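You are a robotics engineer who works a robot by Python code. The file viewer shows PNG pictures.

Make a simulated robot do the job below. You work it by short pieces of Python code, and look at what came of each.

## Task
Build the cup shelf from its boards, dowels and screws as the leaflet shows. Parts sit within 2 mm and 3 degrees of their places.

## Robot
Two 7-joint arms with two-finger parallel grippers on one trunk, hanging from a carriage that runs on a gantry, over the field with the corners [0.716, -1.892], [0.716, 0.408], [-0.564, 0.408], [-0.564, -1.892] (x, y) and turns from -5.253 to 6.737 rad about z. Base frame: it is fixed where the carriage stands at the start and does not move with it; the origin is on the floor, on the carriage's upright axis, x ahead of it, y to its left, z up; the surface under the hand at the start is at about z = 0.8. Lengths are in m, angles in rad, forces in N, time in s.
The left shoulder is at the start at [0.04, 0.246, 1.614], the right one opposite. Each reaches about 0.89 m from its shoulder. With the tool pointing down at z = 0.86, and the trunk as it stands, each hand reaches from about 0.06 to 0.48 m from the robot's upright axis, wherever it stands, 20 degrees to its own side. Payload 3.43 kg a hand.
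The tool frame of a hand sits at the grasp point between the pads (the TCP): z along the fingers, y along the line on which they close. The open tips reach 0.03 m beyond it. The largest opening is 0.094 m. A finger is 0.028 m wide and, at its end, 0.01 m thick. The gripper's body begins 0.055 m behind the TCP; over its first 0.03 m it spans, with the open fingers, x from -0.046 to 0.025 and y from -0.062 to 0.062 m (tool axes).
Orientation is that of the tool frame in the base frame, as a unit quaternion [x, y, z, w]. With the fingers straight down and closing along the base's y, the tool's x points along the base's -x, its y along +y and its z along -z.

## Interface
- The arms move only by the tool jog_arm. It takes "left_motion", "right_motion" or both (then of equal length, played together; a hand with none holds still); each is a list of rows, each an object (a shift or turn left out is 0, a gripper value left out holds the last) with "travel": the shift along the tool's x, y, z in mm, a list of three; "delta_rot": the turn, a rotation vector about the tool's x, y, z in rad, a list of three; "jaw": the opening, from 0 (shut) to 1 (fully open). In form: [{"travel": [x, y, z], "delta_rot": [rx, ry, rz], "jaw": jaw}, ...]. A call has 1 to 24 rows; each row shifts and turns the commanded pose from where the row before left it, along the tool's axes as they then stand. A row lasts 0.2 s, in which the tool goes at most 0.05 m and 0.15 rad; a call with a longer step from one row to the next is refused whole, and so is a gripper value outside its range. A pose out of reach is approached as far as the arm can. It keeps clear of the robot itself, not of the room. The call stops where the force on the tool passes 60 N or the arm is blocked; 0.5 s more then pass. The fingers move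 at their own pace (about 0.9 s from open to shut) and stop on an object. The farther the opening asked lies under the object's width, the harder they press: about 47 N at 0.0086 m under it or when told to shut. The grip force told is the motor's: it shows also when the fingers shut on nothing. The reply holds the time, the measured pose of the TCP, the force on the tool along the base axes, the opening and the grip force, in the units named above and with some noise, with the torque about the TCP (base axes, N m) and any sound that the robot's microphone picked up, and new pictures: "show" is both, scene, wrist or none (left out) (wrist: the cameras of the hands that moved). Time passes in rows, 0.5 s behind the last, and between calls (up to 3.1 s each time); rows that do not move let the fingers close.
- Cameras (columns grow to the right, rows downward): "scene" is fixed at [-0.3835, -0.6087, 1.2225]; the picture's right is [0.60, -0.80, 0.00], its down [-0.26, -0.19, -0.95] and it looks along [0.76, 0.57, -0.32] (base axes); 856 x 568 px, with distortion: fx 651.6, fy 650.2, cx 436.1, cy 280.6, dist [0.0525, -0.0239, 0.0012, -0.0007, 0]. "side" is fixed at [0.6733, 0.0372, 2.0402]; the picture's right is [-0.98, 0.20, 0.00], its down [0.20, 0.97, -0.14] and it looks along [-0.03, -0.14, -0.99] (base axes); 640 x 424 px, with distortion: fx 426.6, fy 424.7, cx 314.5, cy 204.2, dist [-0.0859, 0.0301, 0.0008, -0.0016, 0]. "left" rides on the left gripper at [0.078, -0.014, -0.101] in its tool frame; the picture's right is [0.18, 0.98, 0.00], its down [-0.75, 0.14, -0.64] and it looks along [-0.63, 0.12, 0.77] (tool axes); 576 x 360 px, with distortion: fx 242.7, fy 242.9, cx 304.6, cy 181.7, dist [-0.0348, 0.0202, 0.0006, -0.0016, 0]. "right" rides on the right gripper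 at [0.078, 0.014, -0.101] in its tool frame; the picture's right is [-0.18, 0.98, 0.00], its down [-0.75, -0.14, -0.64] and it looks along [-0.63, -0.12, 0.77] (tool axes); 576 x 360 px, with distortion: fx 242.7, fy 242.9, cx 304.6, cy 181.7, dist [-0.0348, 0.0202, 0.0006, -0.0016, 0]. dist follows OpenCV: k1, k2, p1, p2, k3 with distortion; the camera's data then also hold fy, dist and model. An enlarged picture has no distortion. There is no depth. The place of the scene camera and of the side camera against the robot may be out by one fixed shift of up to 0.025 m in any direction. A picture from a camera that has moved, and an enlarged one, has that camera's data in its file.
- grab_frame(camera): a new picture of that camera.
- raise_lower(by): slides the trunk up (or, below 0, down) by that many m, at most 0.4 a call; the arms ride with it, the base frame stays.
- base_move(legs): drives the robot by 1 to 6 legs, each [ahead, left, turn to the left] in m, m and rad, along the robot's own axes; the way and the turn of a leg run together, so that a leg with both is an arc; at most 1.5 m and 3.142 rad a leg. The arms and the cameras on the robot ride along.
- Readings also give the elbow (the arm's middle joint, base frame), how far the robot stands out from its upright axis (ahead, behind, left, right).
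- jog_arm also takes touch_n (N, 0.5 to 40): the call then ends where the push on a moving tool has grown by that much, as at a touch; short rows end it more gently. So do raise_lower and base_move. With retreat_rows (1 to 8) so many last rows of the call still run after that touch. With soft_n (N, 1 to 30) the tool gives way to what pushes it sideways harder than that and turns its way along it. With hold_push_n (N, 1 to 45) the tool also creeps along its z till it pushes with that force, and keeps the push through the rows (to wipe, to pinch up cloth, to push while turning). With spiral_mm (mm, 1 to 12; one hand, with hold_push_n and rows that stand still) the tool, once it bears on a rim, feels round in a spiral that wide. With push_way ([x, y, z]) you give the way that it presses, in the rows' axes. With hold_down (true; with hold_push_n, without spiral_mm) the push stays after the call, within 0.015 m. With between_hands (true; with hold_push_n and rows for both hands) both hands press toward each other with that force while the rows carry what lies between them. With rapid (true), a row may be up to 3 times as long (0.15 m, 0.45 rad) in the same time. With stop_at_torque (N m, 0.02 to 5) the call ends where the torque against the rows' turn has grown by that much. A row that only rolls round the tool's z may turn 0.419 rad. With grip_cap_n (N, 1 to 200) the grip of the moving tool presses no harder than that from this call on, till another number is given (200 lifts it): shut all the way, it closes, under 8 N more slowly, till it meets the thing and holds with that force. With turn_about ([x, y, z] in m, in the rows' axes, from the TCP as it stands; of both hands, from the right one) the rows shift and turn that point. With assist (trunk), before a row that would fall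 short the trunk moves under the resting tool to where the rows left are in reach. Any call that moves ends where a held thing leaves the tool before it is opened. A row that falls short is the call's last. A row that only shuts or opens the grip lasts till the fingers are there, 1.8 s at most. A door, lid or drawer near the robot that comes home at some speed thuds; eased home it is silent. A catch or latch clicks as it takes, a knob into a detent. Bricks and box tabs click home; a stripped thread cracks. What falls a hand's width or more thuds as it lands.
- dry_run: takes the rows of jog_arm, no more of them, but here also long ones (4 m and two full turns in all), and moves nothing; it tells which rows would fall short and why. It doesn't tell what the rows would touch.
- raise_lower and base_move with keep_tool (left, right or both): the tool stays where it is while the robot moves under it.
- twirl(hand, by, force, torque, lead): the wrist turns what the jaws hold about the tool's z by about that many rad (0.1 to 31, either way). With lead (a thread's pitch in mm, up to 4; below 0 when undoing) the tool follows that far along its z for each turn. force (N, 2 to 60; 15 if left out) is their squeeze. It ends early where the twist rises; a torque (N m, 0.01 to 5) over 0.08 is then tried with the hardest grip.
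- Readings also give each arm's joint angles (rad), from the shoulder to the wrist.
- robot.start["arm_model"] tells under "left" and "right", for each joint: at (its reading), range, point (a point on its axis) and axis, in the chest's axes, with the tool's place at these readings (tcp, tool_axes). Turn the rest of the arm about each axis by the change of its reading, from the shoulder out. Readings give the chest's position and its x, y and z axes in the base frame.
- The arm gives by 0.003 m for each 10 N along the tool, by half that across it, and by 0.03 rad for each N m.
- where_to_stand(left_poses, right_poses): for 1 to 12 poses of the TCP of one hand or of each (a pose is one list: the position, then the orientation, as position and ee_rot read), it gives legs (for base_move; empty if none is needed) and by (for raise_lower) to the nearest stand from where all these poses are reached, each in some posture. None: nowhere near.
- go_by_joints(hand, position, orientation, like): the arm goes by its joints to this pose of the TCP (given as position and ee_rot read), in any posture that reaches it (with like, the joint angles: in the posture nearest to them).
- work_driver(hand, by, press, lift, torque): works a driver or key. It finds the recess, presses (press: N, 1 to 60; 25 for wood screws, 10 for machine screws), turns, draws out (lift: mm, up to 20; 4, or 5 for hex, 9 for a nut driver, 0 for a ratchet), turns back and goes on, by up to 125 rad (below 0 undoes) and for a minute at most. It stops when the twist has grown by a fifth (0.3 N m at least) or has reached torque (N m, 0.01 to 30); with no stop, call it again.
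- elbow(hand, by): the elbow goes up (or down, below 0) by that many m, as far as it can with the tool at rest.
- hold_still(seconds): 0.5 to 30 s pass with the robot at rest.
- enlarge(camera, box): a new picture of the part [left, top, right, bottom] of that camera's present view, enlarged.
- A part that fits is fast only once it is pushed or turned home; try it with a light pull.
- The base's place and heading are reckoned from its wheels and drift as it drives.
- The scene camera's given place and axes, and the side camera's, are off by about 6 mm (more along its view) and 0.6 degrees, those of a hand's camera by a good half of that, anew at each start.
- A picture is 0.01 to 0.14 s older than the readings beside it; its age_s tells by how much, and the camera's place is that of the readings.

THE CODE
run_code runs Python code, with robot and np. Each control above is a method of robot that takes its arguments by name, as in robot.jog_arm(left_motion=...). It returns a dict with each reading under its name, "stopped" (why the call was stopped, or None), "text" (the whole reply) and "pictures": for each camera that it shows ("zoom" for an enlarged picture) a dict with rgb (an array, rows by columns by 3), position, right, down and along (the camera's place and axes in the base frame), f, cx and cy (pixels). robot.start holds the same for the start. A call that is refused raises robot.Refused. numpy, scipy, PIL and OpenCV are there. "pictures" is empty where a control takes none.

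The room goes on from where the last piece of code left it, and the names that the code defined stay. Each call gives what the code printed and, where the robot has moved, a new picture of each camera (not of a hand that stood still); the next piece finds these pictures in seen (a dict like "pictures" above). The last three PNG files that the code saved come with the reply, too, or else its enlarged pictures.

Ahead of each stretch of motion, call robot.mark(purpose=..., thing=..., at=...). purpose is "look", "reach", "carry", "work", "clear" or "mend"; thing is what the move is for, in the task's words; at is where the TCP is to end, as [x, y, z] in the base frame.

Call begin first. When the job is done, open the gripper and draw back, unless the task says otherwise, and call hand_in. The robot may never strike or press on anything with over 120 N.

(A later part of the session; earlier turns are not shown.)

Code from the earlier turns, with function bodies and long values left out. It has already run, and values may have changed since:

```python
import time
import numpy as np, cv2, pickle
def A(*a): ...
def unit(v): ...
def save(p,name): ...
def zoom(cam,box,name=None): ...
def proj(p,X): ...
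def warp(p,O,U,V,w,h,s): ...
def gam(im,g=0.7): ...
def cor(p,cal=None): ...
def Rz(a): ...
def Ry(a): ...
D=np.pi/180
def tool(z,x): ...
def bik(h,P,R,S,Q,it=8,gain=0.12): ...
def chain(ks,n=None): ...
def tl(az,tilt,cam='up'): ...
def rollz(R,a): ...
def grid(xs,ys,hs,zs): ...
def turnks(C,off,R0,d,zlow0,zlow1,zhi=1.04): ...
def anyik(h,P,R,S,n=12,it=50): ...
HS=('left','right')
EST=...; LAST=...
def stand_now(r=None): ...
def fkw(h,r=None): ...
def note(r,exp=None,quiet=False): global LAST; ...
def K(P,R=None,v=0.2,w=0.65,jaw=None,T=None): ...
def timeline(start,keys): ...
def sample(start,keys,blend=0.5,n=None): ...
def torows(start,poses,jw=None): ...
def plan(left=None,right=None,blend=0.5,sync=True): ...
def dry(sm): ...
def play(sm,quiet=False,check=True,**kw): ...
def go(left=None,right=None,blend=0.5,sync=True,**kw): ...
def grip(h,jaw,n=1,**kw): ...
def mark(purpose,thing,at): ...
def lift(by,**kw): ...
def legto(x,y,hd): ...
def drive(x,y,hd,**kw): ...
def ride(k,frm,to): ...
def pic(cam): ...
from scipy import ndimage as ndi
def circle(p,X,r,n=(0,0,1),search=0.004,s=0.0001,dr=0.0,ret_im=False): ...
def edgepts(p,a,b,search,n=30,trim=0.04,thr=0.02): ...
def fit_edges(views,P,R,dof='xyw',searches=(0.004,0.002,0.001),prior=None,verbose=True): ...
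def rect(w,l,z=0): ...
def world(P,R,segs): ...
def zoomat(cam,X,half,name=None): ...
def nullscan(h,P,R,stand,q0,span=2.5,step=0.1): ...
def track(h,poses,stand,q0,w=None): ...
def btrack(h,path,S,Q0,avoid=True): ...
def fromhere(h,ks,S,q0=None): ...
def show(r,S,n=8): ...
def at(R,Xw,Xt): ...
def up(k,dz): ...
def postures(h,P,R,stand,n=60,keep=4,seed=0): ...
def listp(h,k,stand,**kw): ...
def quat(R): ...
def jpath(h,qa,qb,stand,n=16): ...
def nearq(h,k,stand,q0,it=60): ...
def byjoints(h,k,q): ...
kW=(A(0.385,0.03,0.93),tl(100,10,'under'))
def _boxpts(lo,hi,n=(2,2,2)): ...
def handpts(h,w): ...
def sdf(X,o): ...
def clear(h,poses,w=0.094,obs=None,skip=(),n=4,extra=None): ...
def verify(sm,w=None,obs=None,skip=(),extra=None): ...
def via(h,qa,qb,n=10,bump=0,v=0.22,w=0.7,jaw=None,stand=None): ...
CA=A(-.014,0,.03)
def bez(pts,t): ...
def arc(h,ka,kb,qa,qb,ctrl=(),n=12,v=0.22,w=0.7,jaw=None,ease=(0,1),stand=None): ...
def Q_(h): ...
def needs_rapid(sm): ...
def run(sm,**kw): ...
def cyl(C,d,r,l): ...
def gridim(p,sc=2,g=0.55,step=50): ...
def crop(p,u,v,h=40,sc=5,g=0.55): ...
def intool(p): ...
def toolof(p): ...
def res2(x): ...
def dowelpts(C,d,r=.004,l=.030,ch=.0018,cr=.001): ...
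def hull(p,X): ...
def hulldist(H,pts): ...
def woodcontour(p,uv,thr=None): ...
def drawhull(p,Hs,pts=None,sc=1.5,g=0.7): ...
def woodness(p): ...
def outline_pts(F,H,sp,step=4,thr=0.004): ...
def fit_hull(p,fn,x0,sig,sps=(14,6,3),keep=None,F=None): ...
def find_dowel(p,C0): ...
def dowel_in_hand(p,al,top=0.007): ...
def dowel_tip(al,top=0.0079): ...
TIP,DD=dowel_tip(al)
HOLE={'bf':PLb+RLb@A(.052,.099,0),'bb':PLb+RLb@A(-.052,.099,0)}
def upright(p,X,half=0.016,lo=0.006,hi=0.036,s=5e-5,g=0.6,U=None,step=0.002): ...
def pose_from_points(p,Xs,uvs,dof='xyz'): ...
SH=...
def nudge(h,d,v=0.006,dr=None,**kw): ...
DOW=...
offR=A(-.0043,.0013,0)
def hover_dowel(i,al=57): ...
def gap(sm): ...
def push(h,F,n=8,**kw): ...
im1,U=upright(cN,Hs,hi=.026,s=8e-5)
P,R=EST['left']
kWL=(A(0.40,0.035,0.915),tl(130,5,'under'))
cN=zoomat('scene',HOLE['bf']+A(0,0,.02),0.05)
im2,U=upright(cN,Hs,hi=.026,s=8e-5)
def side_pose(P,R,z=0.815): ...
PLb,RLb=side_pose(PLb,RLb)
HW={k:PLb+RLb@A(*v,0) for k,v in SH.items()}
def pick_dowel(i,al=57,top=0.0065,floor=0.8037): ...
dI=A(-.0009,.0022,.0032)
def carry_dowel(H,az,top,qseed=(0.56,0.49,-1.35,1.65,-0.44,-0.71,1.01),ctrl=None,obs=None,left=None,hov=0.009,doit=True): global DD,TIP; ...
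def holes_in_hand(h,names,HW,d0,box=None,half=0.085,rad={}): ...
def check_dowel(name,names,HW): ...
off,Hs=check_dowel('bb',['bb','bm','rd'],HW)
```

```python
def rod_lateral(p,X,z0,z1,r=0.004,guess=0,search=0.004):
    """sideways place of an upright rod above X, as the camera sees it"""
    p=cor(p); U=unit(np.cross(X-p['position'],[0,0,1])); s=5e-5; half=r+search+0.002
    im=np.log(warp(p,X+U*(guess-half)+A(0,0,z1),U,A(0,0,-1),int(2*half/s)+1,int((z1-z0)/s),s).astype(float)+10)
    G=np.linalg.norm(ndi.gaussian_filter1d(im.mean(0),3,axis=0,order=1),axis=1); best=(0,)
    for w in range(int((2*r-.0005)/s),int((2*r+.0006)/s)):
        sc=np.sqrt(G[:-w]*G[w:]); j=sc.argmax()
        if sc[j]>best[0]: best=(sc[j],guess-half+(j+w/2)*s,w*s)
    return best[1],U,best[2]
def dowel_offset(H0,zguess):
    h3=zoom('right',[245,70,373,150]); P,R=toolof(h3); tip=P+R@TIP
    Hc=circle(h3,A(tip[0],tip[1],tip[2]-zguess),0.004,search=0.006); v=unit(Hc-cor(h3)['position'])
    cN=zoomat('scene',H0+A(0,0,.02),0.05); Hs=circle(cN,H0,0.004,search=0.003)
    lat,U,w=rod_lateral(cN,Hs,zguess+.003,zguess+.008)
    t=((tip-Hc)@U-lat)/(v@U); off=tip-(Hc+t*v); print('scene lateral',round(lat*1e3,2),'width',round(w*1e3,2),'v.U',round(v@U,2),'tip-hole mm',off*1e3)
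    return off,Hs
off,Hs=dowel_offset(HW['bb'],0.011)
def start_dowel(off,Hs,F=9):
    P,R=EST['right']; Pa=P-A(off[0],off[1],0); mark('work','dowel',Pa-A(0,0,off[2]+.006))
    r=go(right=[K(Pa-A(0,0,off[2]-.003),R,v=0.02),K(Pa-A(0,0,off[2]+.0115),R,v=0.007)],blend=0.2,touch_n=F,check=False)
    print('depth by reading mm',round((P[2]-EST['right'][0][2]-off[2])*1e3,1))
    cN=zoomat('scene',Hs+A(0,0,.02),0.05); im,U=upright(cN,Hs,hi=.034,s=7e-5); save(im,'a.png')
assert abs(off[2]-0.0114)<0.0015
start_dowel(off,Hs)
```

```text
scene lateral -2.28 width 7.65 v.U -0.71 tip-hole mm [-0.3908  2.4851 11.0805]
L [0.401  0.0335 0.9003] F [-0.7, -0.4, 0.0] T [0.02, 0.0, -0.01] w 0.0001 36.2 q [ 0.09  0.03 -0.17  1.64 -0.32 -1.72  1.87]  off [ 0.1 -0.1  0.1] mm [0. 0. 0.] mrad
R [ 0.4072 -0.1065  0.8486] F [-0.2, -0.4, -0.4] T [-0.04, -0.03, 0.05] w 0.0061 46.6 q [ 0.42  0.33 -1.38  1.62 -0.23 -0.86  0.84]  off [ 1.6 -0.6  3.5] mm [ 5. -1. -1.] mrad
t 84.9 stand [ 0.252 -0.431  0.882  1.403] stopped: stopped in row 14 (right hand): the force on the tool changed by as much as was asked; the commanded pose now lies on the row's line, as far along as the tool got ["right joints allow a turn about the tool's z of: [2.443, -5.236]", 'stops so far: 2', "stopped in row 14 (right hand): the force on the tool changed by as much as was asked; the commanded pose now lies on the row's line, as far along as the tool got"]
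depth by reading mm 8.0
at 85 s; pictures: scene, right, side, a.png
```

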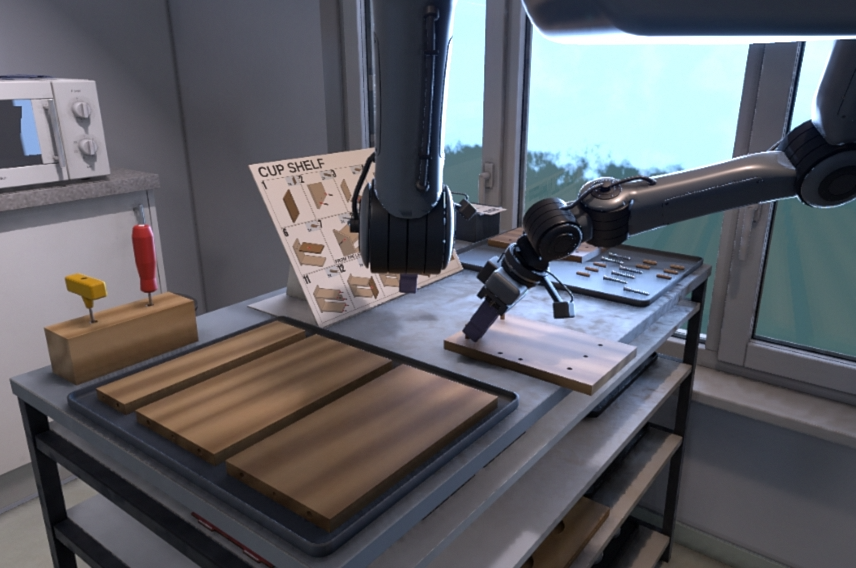

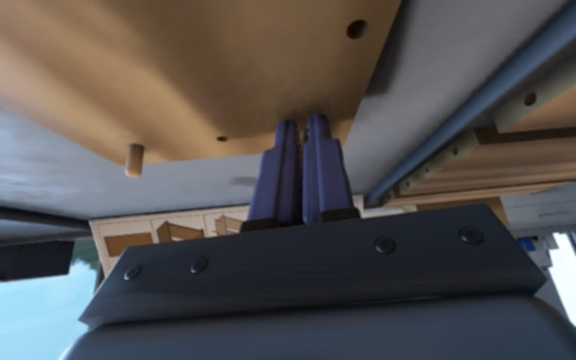

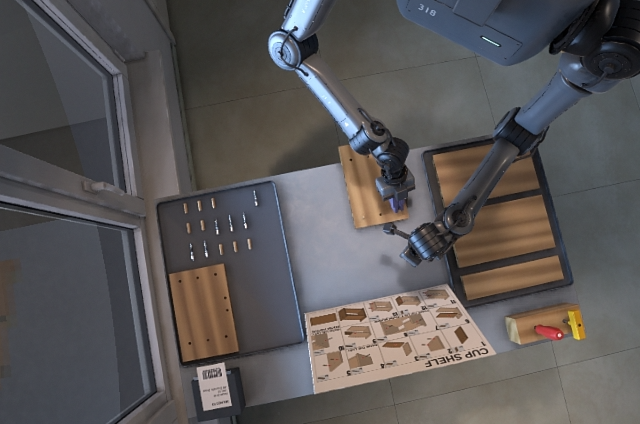

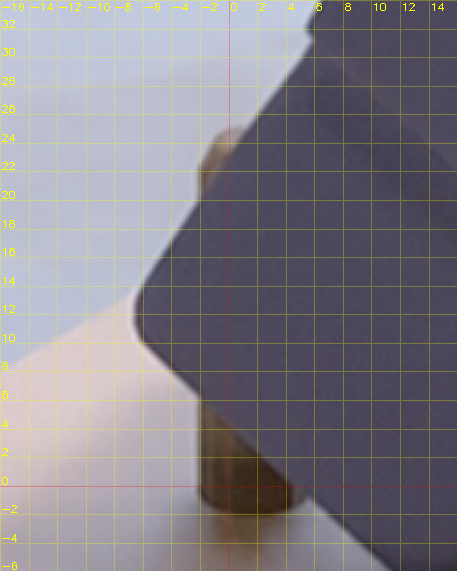

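```python
t0=time.time()
CAMP=A(-.3835,-.6087,1.2225)
def shelfks(y):
    Rv=tl(90,0,'under'); Rh=Ry(-90*D)@Rv
    L=[(A(-.048,y,.90),Rv),(A(-.048,y,.836),Rv),(A(-.172,y,.852),Rv),(A(-.21,y,.86),Ry(-30*D)@Rv),(A(-.21,y,.825),Rh),(A(-.11,y,.823),Rh),(A(-.11,y,.85),Rh)]
    Rr=[(A(.275,y,.90),Rv),(A(.275,y,.836),Rv),(A(.15,y,.838),Rv),(A(.17,y,.90),Rv)]
    return L,Rr
print(Ry(-90*D)@tl(90,0,'under'))
S=grid([-0.1,0,0.1,0.2],[-0.6,-0.5,-0.42,-0.35],[60,75,90,105],[1.3,1.4])
for y in (-.147,.034):
    L,Rr=shelfks(y)
    Ml,Ql,El=btrack('left',chain(L),S,bik('left',*L[0],S,np.tile([0.15,0.2,-0.3,1.5,0.2,-1.6,0],(len(S),1)),it=30)[0])
    Mr,Qr,Er=btrack('right',chain(Rr),S,bik('right',*Rr[0],S,np.tile([0.15,0.2,-0.3,1.5,0.2,-1.6,0],(len(S),1)),it=30)[0])
    sh=S[:,[0,1,3]]+np.array([Rz(a)@A(.04,.246,0) for a in S[:,2]])
    dc=np.min([np.linalg.norm(sh+(El-sh)*t-CAMP,axis=2).min(0) for t in (0,.33,.66,1)],0)
    o=show([Ml.min(0),Mr.min(0),dc],S,8)
print(time.time()-t0)
```

```text
[[-0. -0.  1.]
 [-1.  0.  0.]
 [-0. -1. -0.]]
(-0.10,-0.35,  60,1.40) [-0.16  0.22  0.18]
(0.00,-0.60,  75,1.40) [-0.18  0.04  0.19]
(0.10,-0.35,  60,1.40) [-0.2   0.26  0.24]
(0.00,-0.35,  60,1.40) [-0.21  0.27  0.19]
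(0.00,-0.60, 105,1.30) [-0.23 -0.02  0.14]
(0.00,-0.60,  60,1.40) [-0.27 -0.08  0.23]
(0.10,-0.42, 105,1.40) [-0.32  0.19  0.26]
(0.00,-0.50,  90,1.40) [-0.32  0.2   0.18]
(0.00,-0.42,  75,1.40) [-0.17  0.04  0.33]
(-0.10,-0.50,  75,1.30) [-0.2   0.07  0.23]
(0.00,-0.50,  90,1.30) [-0.22  0.07  0.22]
(-0.10,-0.50,  90,1.30) [-0.24  0.07  0.17]
(0.00,-0.50,  75,1.30) [-0.25 -0.04  0.27]
(0.00,-0.42, 105,1.30) [-0.26 -0.02  0.23]
(0.00,-0.42,  60,1.40) [-0.27 -0.08  0.36]
(0.00,-0.35,  75,1.40) [-0.28  0.14  0.35]
0.7228109836578369
at 85 s; pictures: none, as the robot has not moved
```

```python
st=(0.0,-0.5,75*D,1.4)
for sg in (-1,1):
    print('camera toward y',sg); listp('left',(A(-.11,-.147,.823),tool((1,0,0),(0,sg,0))),st,keep=3); listp('left',(A(-.172,-.147,.85),tool((0,0,-1),(0,sg,0))),st,keep=3)
S=grid([-0.1,0,0.1,0.2,0.3],[-0.7,-0.6,-0.5,-0.42,-0.35],[30,45,60,75,90],[1.3,1.4])
for y in (-.147,.034):
    L,Rr=shelfks(y)
    a=[anyik('left',*k,S,n=4)[0] for k in (L[1],L[2],L[4],L[5])]+[anyik('right',*k,S,n=3)[0] for k in (Rr[1],Rr[2])]
    sh=S[:,[0,1,3]]+np.array([Rz(t)@A(.04,.246,0) for t in S[:,2]]); show(a+[np.linalg.norm(sh-CAMP,axis=1)],S,8)
```

```text
camera toward y -1
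    [ 0.14  0.69 -0.96  1.   -0.6   1.14  1.52] 0.86 elbow [-0.4  -0.29  1.13]
    [ 0.61  0.94 -1.36  1.89 -1.11 -0.67  2.55] 0.36 elbow [-0.44 -0.2   1.22]
    [-0.34  0.06 -0.17  1.92  0.83 -1.57 -0.39] 0.26 elbow [-0.26 -0.47  1.07]
    [-0.4  -0.02  0.06  1.96 -0.07 -1.56  0.27] 0.18 elbow [-0.25 -0.5   1.08]
camera toward y 1
    [ 0.14  0.69 -0.96  1.   -0.6   1.14 -1.62] 0.86 elbow [-0.4  -0.29  1.13]
    [ 0.28  0.73 -1.52  1.02  0.54  1.15 -0.75] 0.86 elbow [-0.4  -0.27  1.14]
    [ 0.8   0.94 -1.61  1.9  -1.02 -0.62 -0.53] 0.45 elbow [-0.43 -0.18  1.24]
    [-0.31  0.08 -0.22  1.9   1.04 -1.58  2.6 ] 0.28 elbow [-0.27 -0.46  1.07]
    [-0.36 -0.08  0.21  1.94 -0.65 -1.57 -2.46] 0.12 elbow [-0.23 -0.49  1.07]
(0.10,-0.35,  90,1.40) [0.49 0.43 0.48 0.76 0.43 0.48 0.42]
(0.00,-0.35,  90,1.40) [0.48 0.42 0.77 0.9  0.41 0.48 0.37]
(0.10,-0.35,  75,1.40) [0.39 0.34 0.47 0.75 0.44 0.41 0.48]
(-0.10,-0.35,  90,1.40) [0.33 0.46 0.83 0.73 0.53 0.4  0.35]
(0.10,-0.42,  90,1.40) [0.36 0.32 0.42 0.69 0.33 0.36 0.37]
(0.00,-0.42,  90,1.40) [0.36 0.39 0.7  0.87 0.54 0.35 0.32]
(0.00,-0.35,  75,1.40) [0.52 0.36 0.75 0.75 0.31 0.46 0.43]
(-0.10,-0.35,  60,1.40) [0.49 0.36 0.78 0.67 0.29 0.34 0.46]
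(0.00,-0.50,  90,1.30) [0.23 0.2  0.21 0.51 0.18 0.18 0.22]
(0.00,-0.42,  75,1.40) [0.26 0.32 0.41 0.62 0.25 0.17 0.37]
(0.00,-0.42,  90,1.30) [0.17 0.27 0.66 0.75 0.18 0.26 0.28]
(-0.10,-0.35,  75,1.40) [0.18 0.3  0.81 0.69 0.27 0.17 0.41]
(0.10,-0.35,  90,1.30) [0.22 0.27 0.52 0.72 0.25 0.16 0.39]
(0.10,-0.42,  90,1.30) [0.26 0.29 0.38 0.65 0.16 0.18 0.34]
(0.00,-0.35,  90,1.30) [0.17 0.23 0.69 0.71 0.28 0.16 0.34]
(-0.10,-0.42,  90,1.30) [0.15 0.15 0.77 0.62 0.27 0.29 0.24]
at 85 s; pictures: none, as the robot has not moved
```

```python
def sim(h,ks,stand,q,label='',path=None):
    M,Q,E=btrack(h,path or chain(ks),[stand],q); print(label,'margin',M.min().round(2),'q',np.round(Q[-1,0],2),'elbow',np.round(E[-1,0],2)); return Q[-1,0]
def keyposes(start,ks): return [start]+[(k['P'],k['R']) for k in ks]
SA=(0.05,-0.38,90*D,1.403); S1=stand_now(); y=-.147
Hb=Hs+0.0018*U
q=sim('left',[EST['left'],(A(*Hb[:2],.88),tl(130,0,'under'))],S1,Q_('left'),'press')
for azq in (90,270):
    kA=(A(-.048,y,.90),tl(azq,0,'under')); k=ride(kA,SA,S1); print('azq',azq,k[0])
    mid=(k[0],tl(140,0,'under'))
    q1=sim('left',[(A(*Hb[:2],.88),tl(130,0,'under')),mid,k],S1,q,' to squeeze hover')
    Rv=kA[1]; q2=sim('left',[kA,(A(-.048,y,.836),Rv),(A(-.172,y,.852),Rv),(A(-.2,y,.86),Rv)],SA,q1,' shifted')
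    for sg in (-1,1):
        kg=(A(-.21,y,.825),tool((1,0,0),(0,sg,0))); qg=nearq('left',kg,SA,[0.14,0.69,-0.96,1.,-0.3,1.14,-1.5*sg])[0]
        k0=(A(-.2,y,.86),Rv); ks=arc('left',k0,kg,q2,qg,ctrl=[A(-.24,y,.86)],stand=SA)
        q3=sim('left',keyposes(k0,ks)+[(A(-.11,y,.823),kg[1])],SA,q2,'  sg %d gripped'%sg)
        SA2=SA[:3]+(1.60,); SB=(0.47,-0.46,78*D,1.6)
        for az in (0,180):
            kf=ride((A(.454,-.083,1.10),tl(az,0,'under')),SB,SA2); k1=(A(-.11,y,1.02),kg[1]); k2=(A(-.03,y,1.10),Ry(70*D)@kg[1])
            sim('left',[k1,k2,kf],SA2,q3,'     az %d'%az)
```

```text
press margin 0.2 q [-0.11  0.   -0.32  1.78 -0.29 -1.68  2.  ] elbow [ 0.09 -0.26  1.06]
azq 90 [ 0.3241 -0.1889  0.9003]
 to squeeze hover margin 0.2 q [-0.44  0.05 -0.32  2.1  -0.75 -1.7   1.06] elbow [ 0.01 -0.33  1.08]
 shifted margin 0.09 q [-0.49 -0.11  0.28  2.05 -1.04 -1.52  0.74] elbow [-0.17 -0.47  1.09]
  sg -1 gripped margin -0.28 q [ 0.22  0.49 -0.89  0.68 -1.46  0.98  0.72] elbow [-0.34 -0.25  1.11]
     az 0 margin -0.07 q [ 0.86  0.45 -1.4   1.68 -1.46 -0.65  1.35] elbow [-0.32 -0.1   1.4 ]
     az 180 margin -1.4 q [ 0.59  0.36 -1.    1.62 -1.71 -0.89  4.4 ] elbow [-0.29 -0.15  1.34]
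  sg 1 gripped margin 0.0 q [ 0.2   0.57 -0.96  0.84 -1.26  1.04 -2.23] elbow [-0.36 -0.26  1.11]
     az 0 margin -0.13 q [ 0.71  0.42 -1.19  1.65 -1.59 -0.76  1.3 ] elbow [-0.31 -0.12  1.36]
     az 180 margin -0.05 q [ 0.87  0.45 -1.41  1.68 -1.46 -0.64 -1.79] elbow [-0.32 -0.09  1.4 ]
azq 270 [ 0.3241 -0.1889  0.9003]
 to squeeze hover margin -0.33 q [-0.13  0.42 -1.    2.09  0.87 -1.72  3.33] elbow [-0.02 -0.19  1.08]
 shifted margin -0.25 q [-0.5   0.09 -0.24  2.05  1.01 -1.52  2.38] elbow [-0.22 -0.48  1.09]
  sg -1 gripped margin 0.29 q [ 0.24  0.73 -1.31  1.11 -0.51  1.16  1.52] elbow [-0.4  -0.27  1.14]
     az 0 margin 0.08 q [ 0.97  0.46 -1.55  1.7  -1.37 -0.56  1.39] elbow [-0.32 -0.08  1.42]
     az 180 margin -1.4 q [ 0.59  0.37 -1.01  1.63 -1.71 -0.88  4.4 ] elbow [-0.29 -0.14  1.34]
  sg 1 gripped margin 0.29 q [ 0.4   0.74 -1.83  1.12  0.5   1.16 -0.88] elbow [-0.4  -0.24  1.15]
     az 0 margin 0.25 q [ 1.15  0.44 -1.8   1.73 -1.22 -0.44  1.47] elbow [-0.31 -0.05  1.46]
     az 180 margin 0.22 q [ 1.53  0.23 -2.34  1.79 -0.81 -0.19 -1.43] elbow [-0.25 -0.01  1.56]
at 85 s; pictures: none, as the robot has not moved
```

```python
kA=(A(-.048,y,.90),tl(90,0,'under')); Rv=kA[1]
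for q5 in (0.5,0.9):
    q1=nearq('left',kA,SA,[-0.3,0.15,-0.5,2.0,q5,-1.65,0.2-q5],it=6)[0]; print(q1)
    q2=sim('left',[kA,(A(-.048,y,.836),Rv),(A(-.172,y,.852),Rv),(A(-.2,y,.86),Rv)],SA,q1,' shifted')
    for sg in (-1,1):
        kg=(A(-.21,y,.825),tool((1,0,0),(0,sg,0))); qg=nearq('left',kg,SA,[0.3,0.7,-1.5,1.1,0.2,1.14,-1.5*sg+.5])[0]
        k0=(A(-.2,y,.86),Rv); ks=arc('left',k0,kg,q2,qg,ctrl=[A(-.24,y,.86)],stand=SA)
        q3=sim('left',keyposes(k0,ks)+[(A(-.11,y,.823),kg[1])],SA,q2,'  sg %d gripped'%sg)
        for az in (0,180):
            kf=ride((A(.454,-.083,1.10),tl(az,0,'under')),SB,SA2); k1=(A(-.11,y,1.02),kg[1]); k2=(A(-.03,y,1.10),Ry(70*D)@kg[1])
            sim('left',[k1,k2,kf],SA2,q3,'     az %d'%az)
kRA=(A(.275,y,.90),Rv); kR1=ride(kRA,SA,S1); P,R=EST['right']
ksR=[K(None,None,T=0.7,jaw=0.24),K(P+A(0,0,.04),R,v=0.12),K(kR1,v=0.2,jaw=0.0)]
kp1=(A(*Hb[:2],0.815+0.0245+0.03+0.010),tl(130,0,'under'))
ksL=[K(None,None,T=1.8),K(up(kp1,.015),v=0.12),K(kp1,v=0.06)]
sm=plan(left=ksL,right=ksR,blend=0.3,sync=False); verify(sm,w={'right':.0223}); print(gap(sm))
q=btrack('right',sm['right'][0],[S1],Q_('right'))[1][-1,0]
sim('right',[kRA,(A(.275,y,.836),Rv),(A(.15,y,.838),Rv),(A(.17,y,.90),Rv)],SA,q,'right shift');
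```

```text
[-0.2104  0.3896 -0.8865  2.105   0.6353 -1.6943  0.3125]
 shifted margin 0.23 q [-0.58  0.03 -0.1   2.09  0.43 -1.51 -0.33] elbow [-0.2 -0.5  1.1]
  sg -1 gripped margin -0.07 q [ 0.22  0.49 -0.88  0.68 -1.46  0.97  0.72] elbow [-0.34 -0.25  1.11]
     az 0 margin -0.07 q [ 0.86  0.45 -1.4   1.68 -1.46 -0.65  1.35] elbow [-0.32 -0.1   1.4 ]
     az 180 margin -1.4 q [ 0.59  0.36 -1.    1.62 -1.71 -0.89  4.4 ] elbow [-0.29 -0.15  1.34]
  sg 1 gripped margin 0.14 q [ 0.2   0.67 -1.13  1.02 -0.87  1.12 -1.9 ] elbow [-0.38 -0.27  1.13]
     az 0 margin -0.11 q [ 0.73  0.43 -1.22  1.66 -1.57 -0.75  1.3 ] elbow [-0.31 -0.12  1.37]
     az 180 margin 0.01 q [ 0.9   0.46 -1.46  1.69 -1.42 -0.61 -1.78] elbow [-0.32 -0.09  1.41]
[-0.0981  0.4277 -1.0426  2.0831  0.9413 -1.7242  0.1546]
 shifted margin 0.26 q [-0.55  0.06 -0.18  2.08  0.75 -1.51 -0.56] elbow [-0.21 -0.49  1.1 ]
  sg -1 gripped margin 0.02 q [ 0.22  0.5  -0.89  0.7  -1.44  0.98  0.74] elbow [-0.34 -0.25  1.11]
     az 0 margin -0.07 q [ 0.86  0.45 -1.4   1.68 -1.46 -0.65  1.35] elbow [-0.32 -0.1   1.4 ]
     az 180 margin -1.4 q [ 0.59  0.36 -1.    1.62 -1.71 -0.89  4.4 ] elbow [-0.29 -0.15  1.34]
  sg 1 gripped margin 0.23 q [ 0.24  0.73 -1.3   1.11 -0.53  1.16 -1.64] elbow [-0.4  -0.27  1.14]
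     az 0 margin -0.07 q [ 0.77  0.44 -1.27  1.67 -1.54 -0.72  1.31] elbow [-0.31 -0.11  1.38]
     az 180 margin 0.08 q [ 0.96  0.46 -1.55  1.7  -1.37 -0.57 -1.75] elbow [-0.32 -0.08  1.42]
left 17 rows; margin 0.19 at 13 q end [-0.11  0.01 -0.32  1.78 -0.29 -1.68  2.  ] elbow z min 1.06
     [(0.0345, 'tips', 'sideL', 16), (0.05, 'tips', 'table', 16), (0.0645, 'fingers', 'sideL', 16), (0.08, 'fingers', 'table', 16)]
right 17 rows; margin -0.47 at 11 q end [ 0.29  0.88 -0.99  2.14 -1.47 -0.87  2.54] elbow z min 1.07
     [(0.0008, 'tips', 'sideL', 0), (0.0163, 'tips', 'table', 0), (0.0248, 'fingers', 'sideL', 0), (0.0403, 'fingers', 'table', 0)]
(np.float64(0.071), 5)
right shift margin -0.16 q [ 0.57  0.57 -1.34  2.04 -1.63 -0.89  2.96] elbow [ 0.45 -0.17  1.15]
at 85 s; pictures: none, as the robot has not moved
```

```python
for SA in [(0.03,-0.45,90*D,1.403),(0.03,-0.50,90*D,1.403),(0.08,-0.50,90*D,1.403),(0.08,-0.48,100*D,1.403),(0.0,-0.47,80*D,1.403)]:
    print(np.round(SA,2)); kR1=ride(kRA,SA,S1)
    for mid in (None,100):
        ks=[(P,R),(P+A(0,0,.04),R)]+([((P+kR1[0])/2+A(0,0,.05),tl(mid,0,'under'))] if mid else [])+[kR1]
        q=sim('right',ks,S1,Q_('right'),' R go'); sim('right',[kRA,(A(.275,y,.836),Rv),(A(.15,y,.838),Rv),(A(.17,y,.90),Rv)],SA,q,' R shift')
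    q1=nearq('left',kA,SA,[-0.1,0.15,-0.5,1.8,0.5,-1.65,-0.3],it=6)[0]
    q2=sim('left',[kA,(A(-.048,y,.836),Rv),(A(-.172,y,.852),Rv),(A(-.2,y,.86),Rv)],SA,q1,' L shifted')
    kg=(A(-.21,y,.825),tool((1,0,0),(0,1,0))); qg=nearq('left',kg,SA,[0.4,0.7,-1.8,1.1,0.5,1.14,-.9],it=6)[0]
    q3=sim('left',[kg,(A(-.11,y,.823),kg[1])],SA,qg,' L grip')
```

```text
[ 0.03 -0.45  1.57  1.4 ]
 R go margin -0.28 q [ 0.17  0.7  -0.58  1.94 -1.7  -0.89  2.35] elbow [ 0.67 -0.63  1.14]
 R shift margin -0.15 q [ 0.56  0.58 -1.14  1.89 -1.62 -0.83  2.71] elbow [ 0.44 -0.24  1.16]
 R go margin -0.5 q [ 0.61  0.92 -1.22  1.99 -1.34 -0.67  2.45] elbow [ 0.75 -0.61  1.22]
 R shift margin -0.0 q [ 0.74  0.62 -1.38  1.92 -1.47 -0.73  2.76] elbow [ 0.45 -0.21  1.19]
 L shifted margin 0.26 q [-0.35  0.09 -0.21  1.95  0.53 -1.59 -0.31] elbow [-0.24 -0.5   1.08]
 L grip margin 0.43 q [ 0.46  0.63 -1.76  0.97  0.43  1.2  -0.81] elbow [-0.39 -0.28  1.14]
[ 0.03 -0.5   1.57  1.4 ]
 R go margin -0.25 q [ 0.29  0.64 -0.6   1.78 -1.7  -0.87  2.27] elbow [ 0.68 -0.59  1.14]
 R shift margin -0.14 q [ 0.63  0.54 -1.11  1.75 -1.59 -0.78  2.59] elbow [ 0.43 -0.27  1.16]
 R go margin -0.48 q [ 0.65  0.85 -1.16  1.84 -1.38 -0.63  2.37] elbow [ 0.75 -0.58  1.22]
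 R shift margin 0.01 q [ 0.78  0.58 -1.33  1.77 -1.46 -0.67  2.64] elbow [ 0.44 -0.24  1.2 ]
 L shifted margin 0.23 q [-0.21  0.07 -0.19  1.83  0.51 -1.62 -0.31] elbow [-0.23 -0.5   1.07]
 L grip margin 0.21 q [ 0.5   0.54 -1.69  0.8   0.4   1.29 -0.75] elbow [-0.36 -0.32  1.13]
[ 0.08 -0.5   1.57  1.4 ]
 R go margin -0.57 q [ 0.33  0.51 -0.64  1.75 -1.8  -0.95  2.41] elbow [ 0.66 -0.56  1.12]
 R shift margin -0.21 q [ 0.69  0.42 -1.2   1.68 -1.6  -0.78  2.69] elbow [ 0.44 -0.25  1.16]
 R go margin -0.51 q [ 0.72  0.73 -1.25  1.82 -1.42 -0.66  2.51] elbow [ 0.74 -0.54  1.2 ]
 R shift margin 0.01 q [ 0.86  0.45 -1.43  1.71 -1.45 -0.65  2.74] elbow [ 0.45 -0.22  1.2 ]
 L shifted margin 0.23 q [-0.21  0.03 -0.03  1.83  0.49 -1.62 -0.45] elbow [-0.18 -0.5   1.07]
 L grip margin -0.04 q [ 0.47  0.56 -1.65  0.7   0.44  1.42 -0.7 ] elbow [-0.32 -0.32  1.13]
[ 0.08 -0.48  1.75  1.4 ]
 R go margin -0.38 q [ 0.11  0.68 -0.51  1.96 -1.73 -0.92  2.51] elbow [ 0.66 -0.64  1.14]
 R shift margin -0.16 q [ 0.54  0.58 -1.09  1.87 -1.63 -0.83  2.85] elbow [ 0.45 -0.21  1.16]
 R go margin -0.5 q [ 0.65  0.96 -1.29  2.02 -1.29 -0.66  2.63] elbow [ 0.76 -0.61  1.23]
 R shift margin 0.02 q [ 0.76  0.64 -1.38  1.9  -1.45 -0.71  2.9 ] elbow [ 0.45 -0.17  1.2 ]
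 L shifted margin 0.23 q [-0.14  0.05 -0.2   1.77  0.44 -1.62 -0.41] elbow [-0.18 -0.5   1.06]
 L grip margin -1.0 q [ 0.52 -0.05 -1.72 -0.29  0.    1.91 -1.04] elbow [-0.15 -0.31  1.11]
[ 0.   -0.47  1.4   1.4 ]
 R go margin -0.25 q [ 0.38  0.58 -0.68  1.73 -1.71 -0.88  2.16] elbow [ 0.68 -0.56  1.14]
 R shift margin -0.15 q [ 0.68  0.48 -1.2   1.73 -1.58 -0.77  2.49] elbow [ 0.41 -0.29  1.17]
 R go margin -0.49 q [ 0.63  0.74 -1.1   1.78 -1.46 -0.68  2.24] elbow [ 0.74 -0.56  1.19]
 R shift margin -0.02 q [ 0.79  0.51 -1.36  1.75 -1.48 -0.69  2.53] elbow [ 0.42 -0.27  1.19]
 L shifted margin 0.26 q [-0.41  0.06 -0.14  1.99  0.59 -1.57 -0.26] elbow [-0.27 -0.49  1.08]
 L grip margin 0.52 q [ 0.34  0.7  -1.62  1.04  0.5   1.13 -0.8 ] elbow [-0.41 -0.26  1.14]
at 85 s; pictures: none, as the robot has not moved
```

```python
SA=(0.02,-0.45,88*D,1.403)
P,R=EST['right']
mark('clear','dowel',P+A(0,0,.05))
r=go(right=[K(None,None,T=0.7,jaw=0.24),K(P+A(0.005,-.01,.055),R,v=0.12)],blend=0.2,quiet=True)
kRA=(A(.275,y,.895),Rv); kR1=ride(kRA,SA,S1)
qr=nearq('right',kR1,S1,[-0.1,0.1,-0.4,1.8,0.5,-1.7,0.3],it=6)[0]; print(qr)
print(clear('right',jpath('right',Q_('right'),qr,S1)))
mark('reach','shelf board',kR1[0])
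r=byjoints('right',kR1,qr)
r=go(left=[K(up(kp1,.015),v=0.12),K(kp1,v=0.06)],right=[K(None,None,jaw=0.0)],blend=0.3)
hl3=zoom('left',[245,70,373,150],'b.png')
```

```text
[-0.3466  0.0942 -0.1341  2.0396  0.3597 -1.6909 -0.2342]
[(0.0697, 'tips', 'sideL', 0), (0.0724, 'tips', 'table', 14), (0.0934, 'fingers', 'sideL', 0), (0.0942, 'tips', 'tray1', 0)]
L [0.4011 0.0336 0.9003] F [-0.2, -0.3, -0.2] T [-0.01, 0.0, 0.02] w 0.0001 36.5 q [ 0.09  0.03 -0.17  1.64 -0.32 -1.72  1.87]  off [0.3 0.1 0.1] mm [ 2. -1. -0.] mrad
R [ 0.6386 -0.3459  0.8952] F [0.3, -0.2, -0.4] T [0.01, 0.01, 0.03] w 0.022 0.1 q [-0.35  0.09 -0.13  2.04  0.34 -1.69 -0.22]  off [ 0.5 -0.2 -0.2] mm [-3.  1.  2.] mrad
t 90.2 stand [ 0.252 -0.43   0.882  1.402] stopped: None ['stops so far: 2']
L [ 0.4032 -0.083   0.8794] F [0.0, 0.6, -0.1] T [0.01, 0.01, 0.01] w 0.0001 36.5 q [-0.12  0.01 -0.33  1.79 -0.26 -1.68  1.98]  off [ 0.1 -0.6 -0.1] mm [-2.  1.  2.] mrad
R [ 0.6387 -0.3459  0.8952] F [-0.1, 0.2, -0.3] T [0.02, 0.01, 0.01] w 0.0 34.9 q [-0.35  0.09 -0.13  2.04  0.34 -1.69 -0.22]  off [ 0.3 -0.1 -0.1] mm [-1.  0.  1.] mrad
t 92.0 stand [ 0.252 -0.43   0.882  1.402] stopped: None ["left joints allow a turn about the tool's z of: [2.443, -2.094]", "right joints allow a turn about the tool's z of: [3.665, -3.142]", 'stops so far: 2']
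at 92 s; pictures: scene, right, left, side, b.png
```

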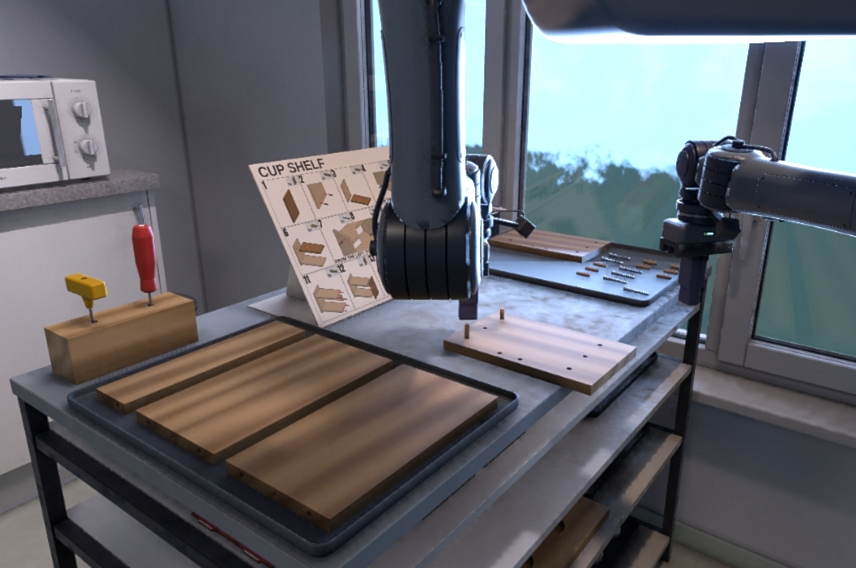

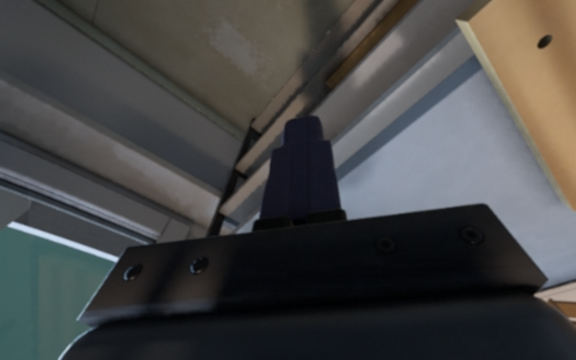

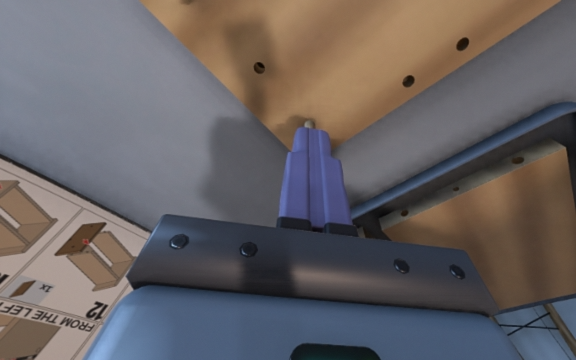

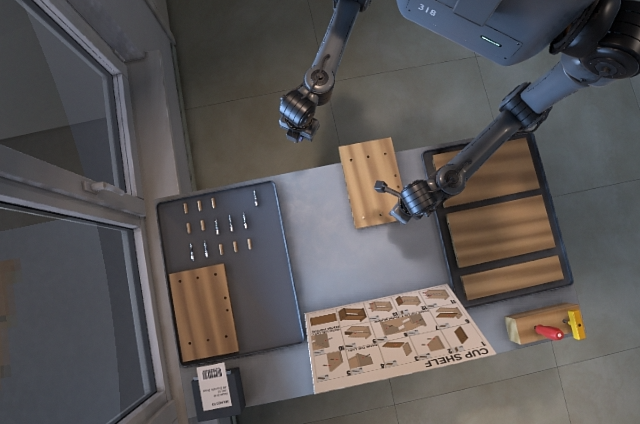

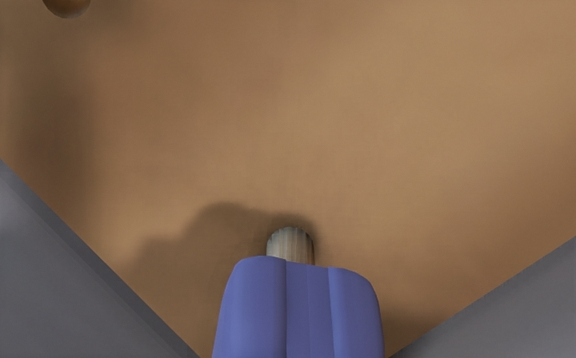

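```python
def unpush(h,d,F=None,**kw):
    """leave a push: the command lies deeper than the tool by the arm's give"""
    F=np.array(LAST[h+'_wrist_force']) if F is None else F
    P,R=EST[h]; EST[h]=(P-A(0,0,F[2])*0.00034,R); return go(**{h:[K(P+np.asarray(d,float),R,v=0.07)]},blend=0.2,check=False,**kw)
mark('work','dowel',EST['left'][0]-A(0,0,.016))
r=push('left',32,9)
mark('clear','dowel',EST['left'][0]+A(0,0,.04))
r=unpush('left',(0,0,.04),quiet=True)
kA=(A(-.048,y,.895),Rv); kL1=ride(kA,SA,S1)
ql=nearq('left',kL1,S1,[-0.2,0.2,-0.6,1.9,0.55,-1.65,-0.1],it=6)[0]; print(ql,clear('left',jpath('left',Q_('left'),ql,S1)))
mark('reach','shelf board',kA[0])
r=byjoints('left',kL1,ql)
r=drive(SA[0],SA[1],88)
PLb,RLb=side_pose(PLb,RLb); HW={k:PLb+RLb@A(*v,0) for k,v in SH.items()}
cN=zoomat('scene',HW['bm'],0.08); save(np.hstack([upright(cN,HW[k],hi=.026,s=8e-5)[0] for k in ('bb','bf')]),'a.png')
```

```text
L [ 0.4047 -0.0812  0.8667] F [-3.4, -3.8, 32.8] T [-0.15, 0.12, 0.03] w 0.0001 36.5 q [-0.11  0.02 -0.34  1.74 -0.25 -1.63  1.98] 
R [ 0.6373 -0.3436  0.8952] F [-0.4, 0.1, 0.3] T [0.0, 0.02, -0.02] w 0.0 35.4 q [-0.35  0.09 -0.13  2.04  0.34 -1.69 -0.22] 
t 94.0 stand [ 0.252 -0.429  0.882  1.403] stopped: None ["left joints allow a turn about the tool's z of: [5.934, -2.269]", 'stops so far: 2']
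[-0.0915  0.2318 -0.8005  1.9299  0.636  -1.7296  0.2268] [(0.0503, 'tips', 'sideL', 15), (0.0564, 'tips', 'tray1', 15), (0.0658, 'tips', 'table', 15), (0.0803, 'fingers', 'sideL', 15)]
L [ 0.3818 -0.1492  0.8952] F [0.0, -0.6, -0.5] T [0.01, 0.0, -0.02] w 0.0001 35.9 q [-0.1   0.23 -0.8   1.94  0.61 -1.73  0.25]  off [-0.5 -0.  -0.2] mm [ 3. -1.  1.] mrad
R [ 0.6383 -0.344   0.8957] F [0.2, -1.2, -0.1] T [-0.01, -0.01, -0.01] w 0.0 35.5 q [-0.35  0.09 -0.13  2.04  0.34 -1.69 -0.22]  off [ 0.6 -0.2  0.2] mm [0. 0. 0.] mrad
t 98.0 stand [ 0.252 -0.43   0.882  1.403] stopped: None ['stops so far: 2']
leg [-0.103  0.214  0.654]
L [-0.0501 -0.1482  0.8952] F [0.3, 0.0, 0.7] T [0.0, 0.01, 0.0] w 0.0001 36.2 q [-0.1   0.23 -0.8   1.93  0.61 -1.73  0.25] 
R [ 0.272  -0.1479  0.895 ] F [-0.2, 0.4, -0.3] T [0.0, -0.01, 0.02] w 0.0 35.4 q [-0.35  0.09 -0.13  2.04  0.34 -1.69 -0.22] 
t 100.5 stand [ 0.018 -0.449  1.538  1.404] stopped: None ['stops so far: 2']
fit [ 0.4538 -0.1826  0.815 ] rpy [ 0.    0.   -0.35] n 226 inl 0.61 med px 0.5
at 100 s; pictures: scene, right, left, side, a.png
```

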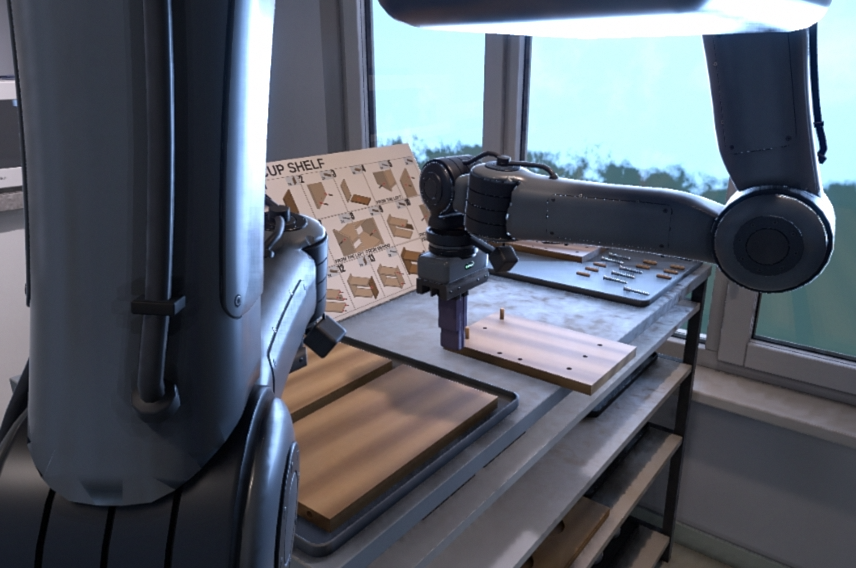

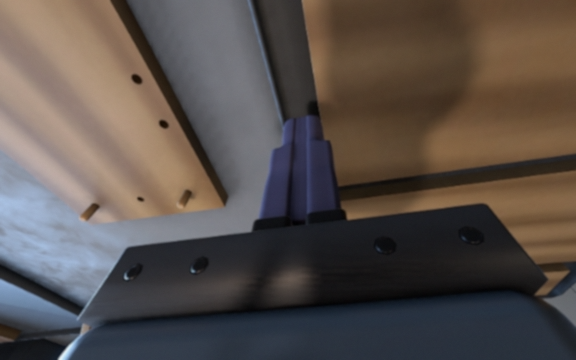

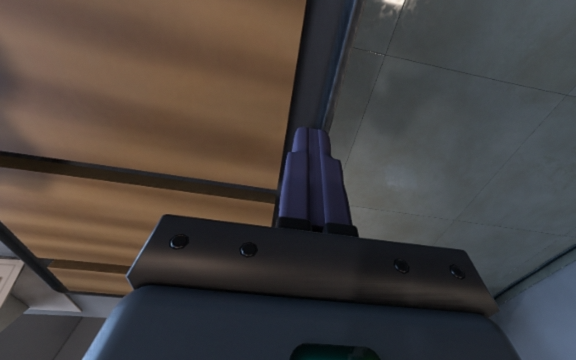

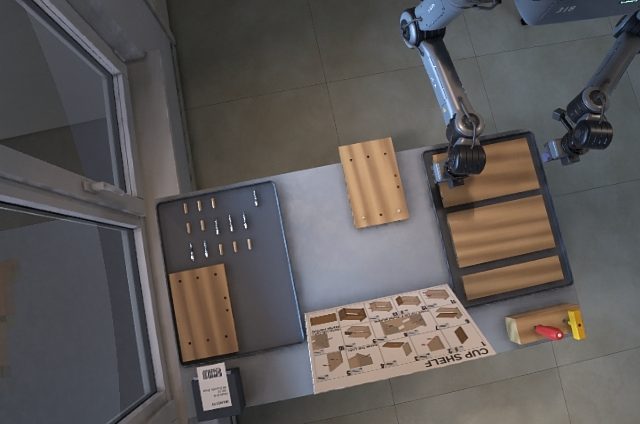

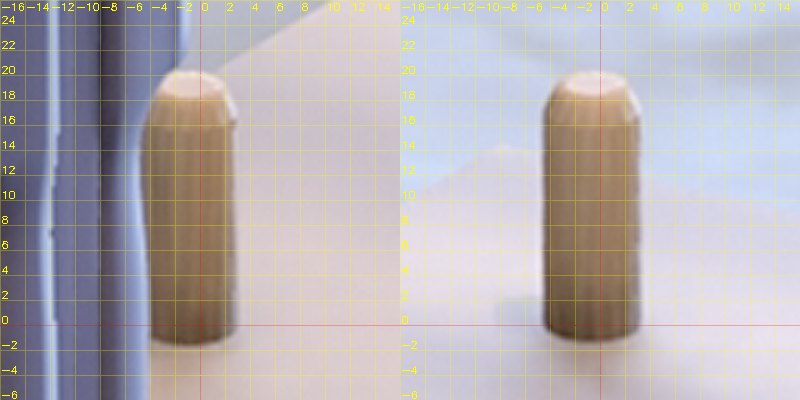

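```python
def topview(p,c,hw,hh,z,s=1e-4,g=0.5,step=0.01):
    im=gam(warp(cor(p),A(c[0]-hw,c[1]+hh,z),A(1,0,0),A(0,-1,0),int(2*hw/s),int(2*hh/s),s),g).copy(); ov=im.copy()
    for x in np.arange(np.ceil((c[0]-hw)/step)*step,c[0]+hw,step):
        u=int(round((x-c[0]+hw)/s)); cv2.line(ov,(u,0),(u,im.shape[0]),(255,255,0),1); [cv2.putText(i,'%d'%round(x*1e3),(u+1,10),0,.38,(255,255,0),1) for i in (im,ov)]
    for yy in np.arange(np.ceil((c[1]-hh)/step)*step,c[1]+hh,step):
        v=int(round((c[1]+hh-yy)/s)); cv2.line(ov,(0,v),(im.shape[1],v),(255,255,0),1); [cv2.putText(i,'%d'%round(yy*1e3),(1,v-2),0,.38,(255,255,0),1) for i in (im,ov)]
    return cv2.addWeighted(im,.75,ov,.25,0)
gl=zoom('left',[200,0,440,150]); gr=zoom('right',[180,0,420,150])
print(toolof(gl)[0],toolof(gr)[0])
save(np.hstack([topview(gl,(-.05,-.17),.03,.03,.819),topview(gr,(.275,-.17),.03,.03,.819)]),'a.png')
S1c=A(.1135,-.1467,.8186); sh_=rect(.2985,.16)
for h in HS: fit_edges([(pic(h),sh_)],S1c,np.eye(3),dof='xy',searches=(0.008,0.003))
```

```text
[-0.0501 -0.1472  0.8943] [ 0.271  -0.1482  0.8962]
fit [ 0.1144 -0.1457  0.8186] rpy [0. 0. 0.] n 52 inl 1.0 med px 0.05
fit [ 0.113  -0.1457  0.8186] rpy [0. 0. 0.] n 49 inl 0.86 med px 0.09
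at 100 s; pictures: a.png
```

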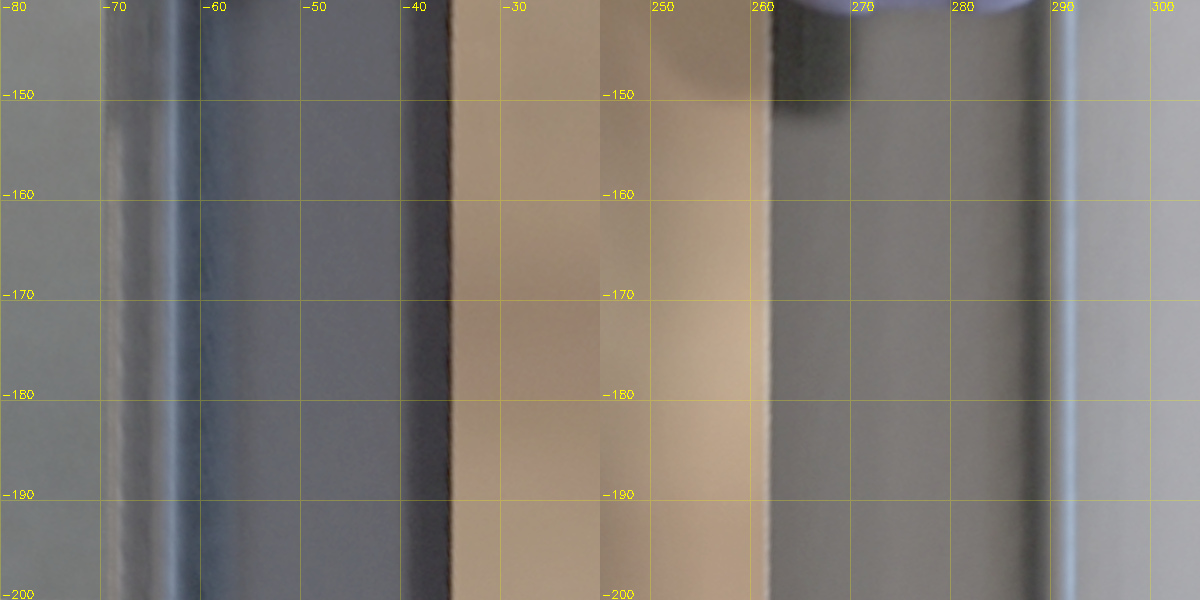

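```python
for h,p in (('left',gl),('right',gr)): EST[h]=((EST[h][0]+toolof(p)[0])/2,EST[h][1])
kl=(A(-.0478,-.146,.837),Rv); kr=(A(.2755,-.146,.837),Rv)
mark('reach','shelf board',kl[0])
r=go(left=[K(up(kl,.02),v=0.08),K(kl,v=0.03)],right=[K(up(kr,.02),v=0.08),K(kr,v=0.03)],blend=0.3)
assert not r['stopped'] and abs(r['left_wrist_force'][2])<3 and abs(r['right_wrist_force'][2])<3
mark('carry','shelf board',[-.172,-.146,.853])
r=note(robot.jog_arm(left_motion=[{}]*6,right_motion=[{}]*6,hold_push_n=15,between_hands=True))
```

```text
L [-0.0476 -0.1467  0.8369] F [0.4, 0.6, 1.4] T [0.02, 0.0, 0.0] w 0.0001 36.3 q [-0.16  0.13 -0.7   1.76  0.58 -1.55  0.16]  off [ 0.3 -1.4 -0.2] mm [-1. -1. -3.] mrad
R [ 0.2758 -0.1459  0.8373] F [0.1, -0.1, 0.4] T [-0.03, -0.01, -0.02] w 0.0 34.9 q [-0.34  0.01 -0.06  1.87  0.31 -1.53 -0.29]  off [0.6 0.2 0.6] mm [-4. -1.  6.] mrad
t 103.0 stand [ 0.018 -0.449  1.538  1.404] stopped: None ["left joints allow a turn about the tool's z of: [4.887, -3.665]", "right joints allow a turn about the tool's z of: [4.363, -4.189]", 'stops so far: 2']
L [-0.0428 -0.1476  0.8362] F [-12.4, -2.2, 3.2] T [0.04, 0.26, -0.06] w 0.0001 36.2 q [-0.14  0.13 -0.73  1.75  0.59 -1.56  0.18] 
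R [ 0.2708 -0.1443  0.8356] F [13.1, -0.1, -0.1] T [-0.08, -0.27, 0.05] w 0.0 34.9 q [-0.34  0.04 -0.11  1.87  0.33 -1.52 -0.25] 
t 104.5 stand [ 0.018 -0.449  1.538  1.404] stopped: None ["left joints allow a turn about the tool's z of: [4.887, -3.665]", "right joints allow a turn about the tool's z of: [4.189, -4.189]", 'stops so far: 2']
at 105 s; pictures: scene, right, left, side
```

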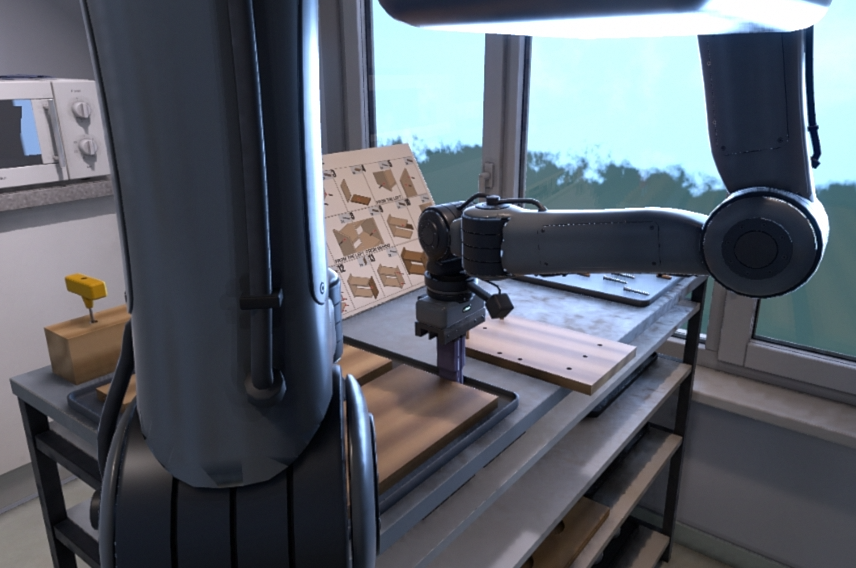

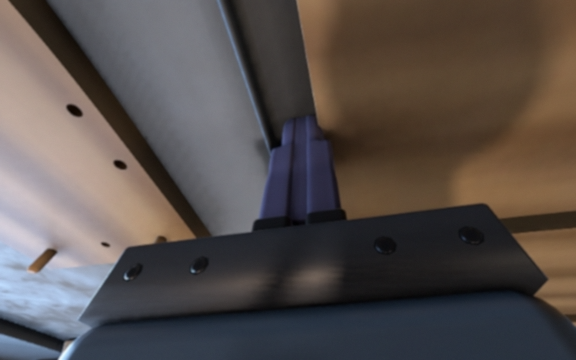

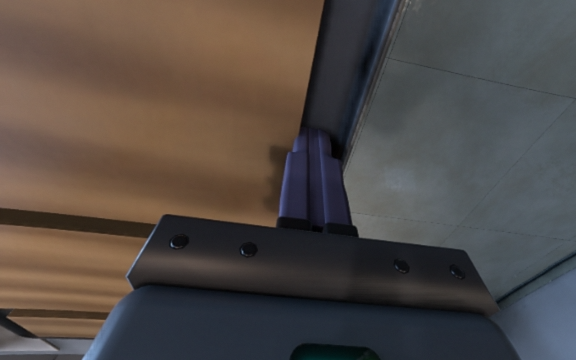

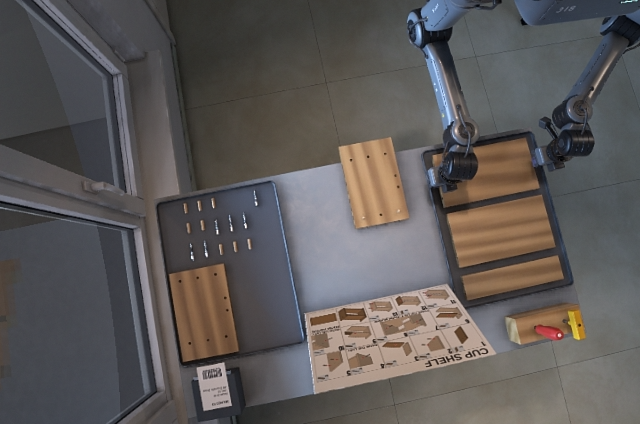

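```python
PL0,RL0=EST['left']; PR0,RR0=EST['right']
r=go(left=[K(PL0+A(0,0,.024),RL0,v=0.03)],right=[K(PR0+A(0,0,.012),RR0,v=0.03)],blend=0.3,hold_push_n=18,between_hands=True)
cN=zoom('scene',[360,340,540,460],'a.png')
```

```text
L [-0.0426 -0.147   0.8594] F [-18.5, -0.7, -2.9] T [0.08, 0.55, -0.04] w 0.0001 36.0 q [-0.11  0.18 -0.78  1.81  0.6  -1.63  0.23]  off [ 0.5  1.2 -1.5] mm [-1.  7.  3.] mrad
R [ 0.271  -0.1445  0.8471] F [18.8, 0.3, -3.4] T [-0.07, -0.41, 0.02] w 0.0 35.5 q [-0.34  0.06 -0.12  1.9   0.34 -1.55 -0.23]  off [ 0.3 -0.4 -1. ] mm [ 0. -3. -3.] mrad
t 106.2 stand [ 0.018 -0.449  1.538  1.404] stopped: None ["left joints allow a turn about the tool's z of: [4.538, -3.316]", "right joints allow a turn about the tool's z of: [4.014, -4.014]", 'stops so far: 2']
at 106 s; pictures: scene, right, left, side, a.png
```

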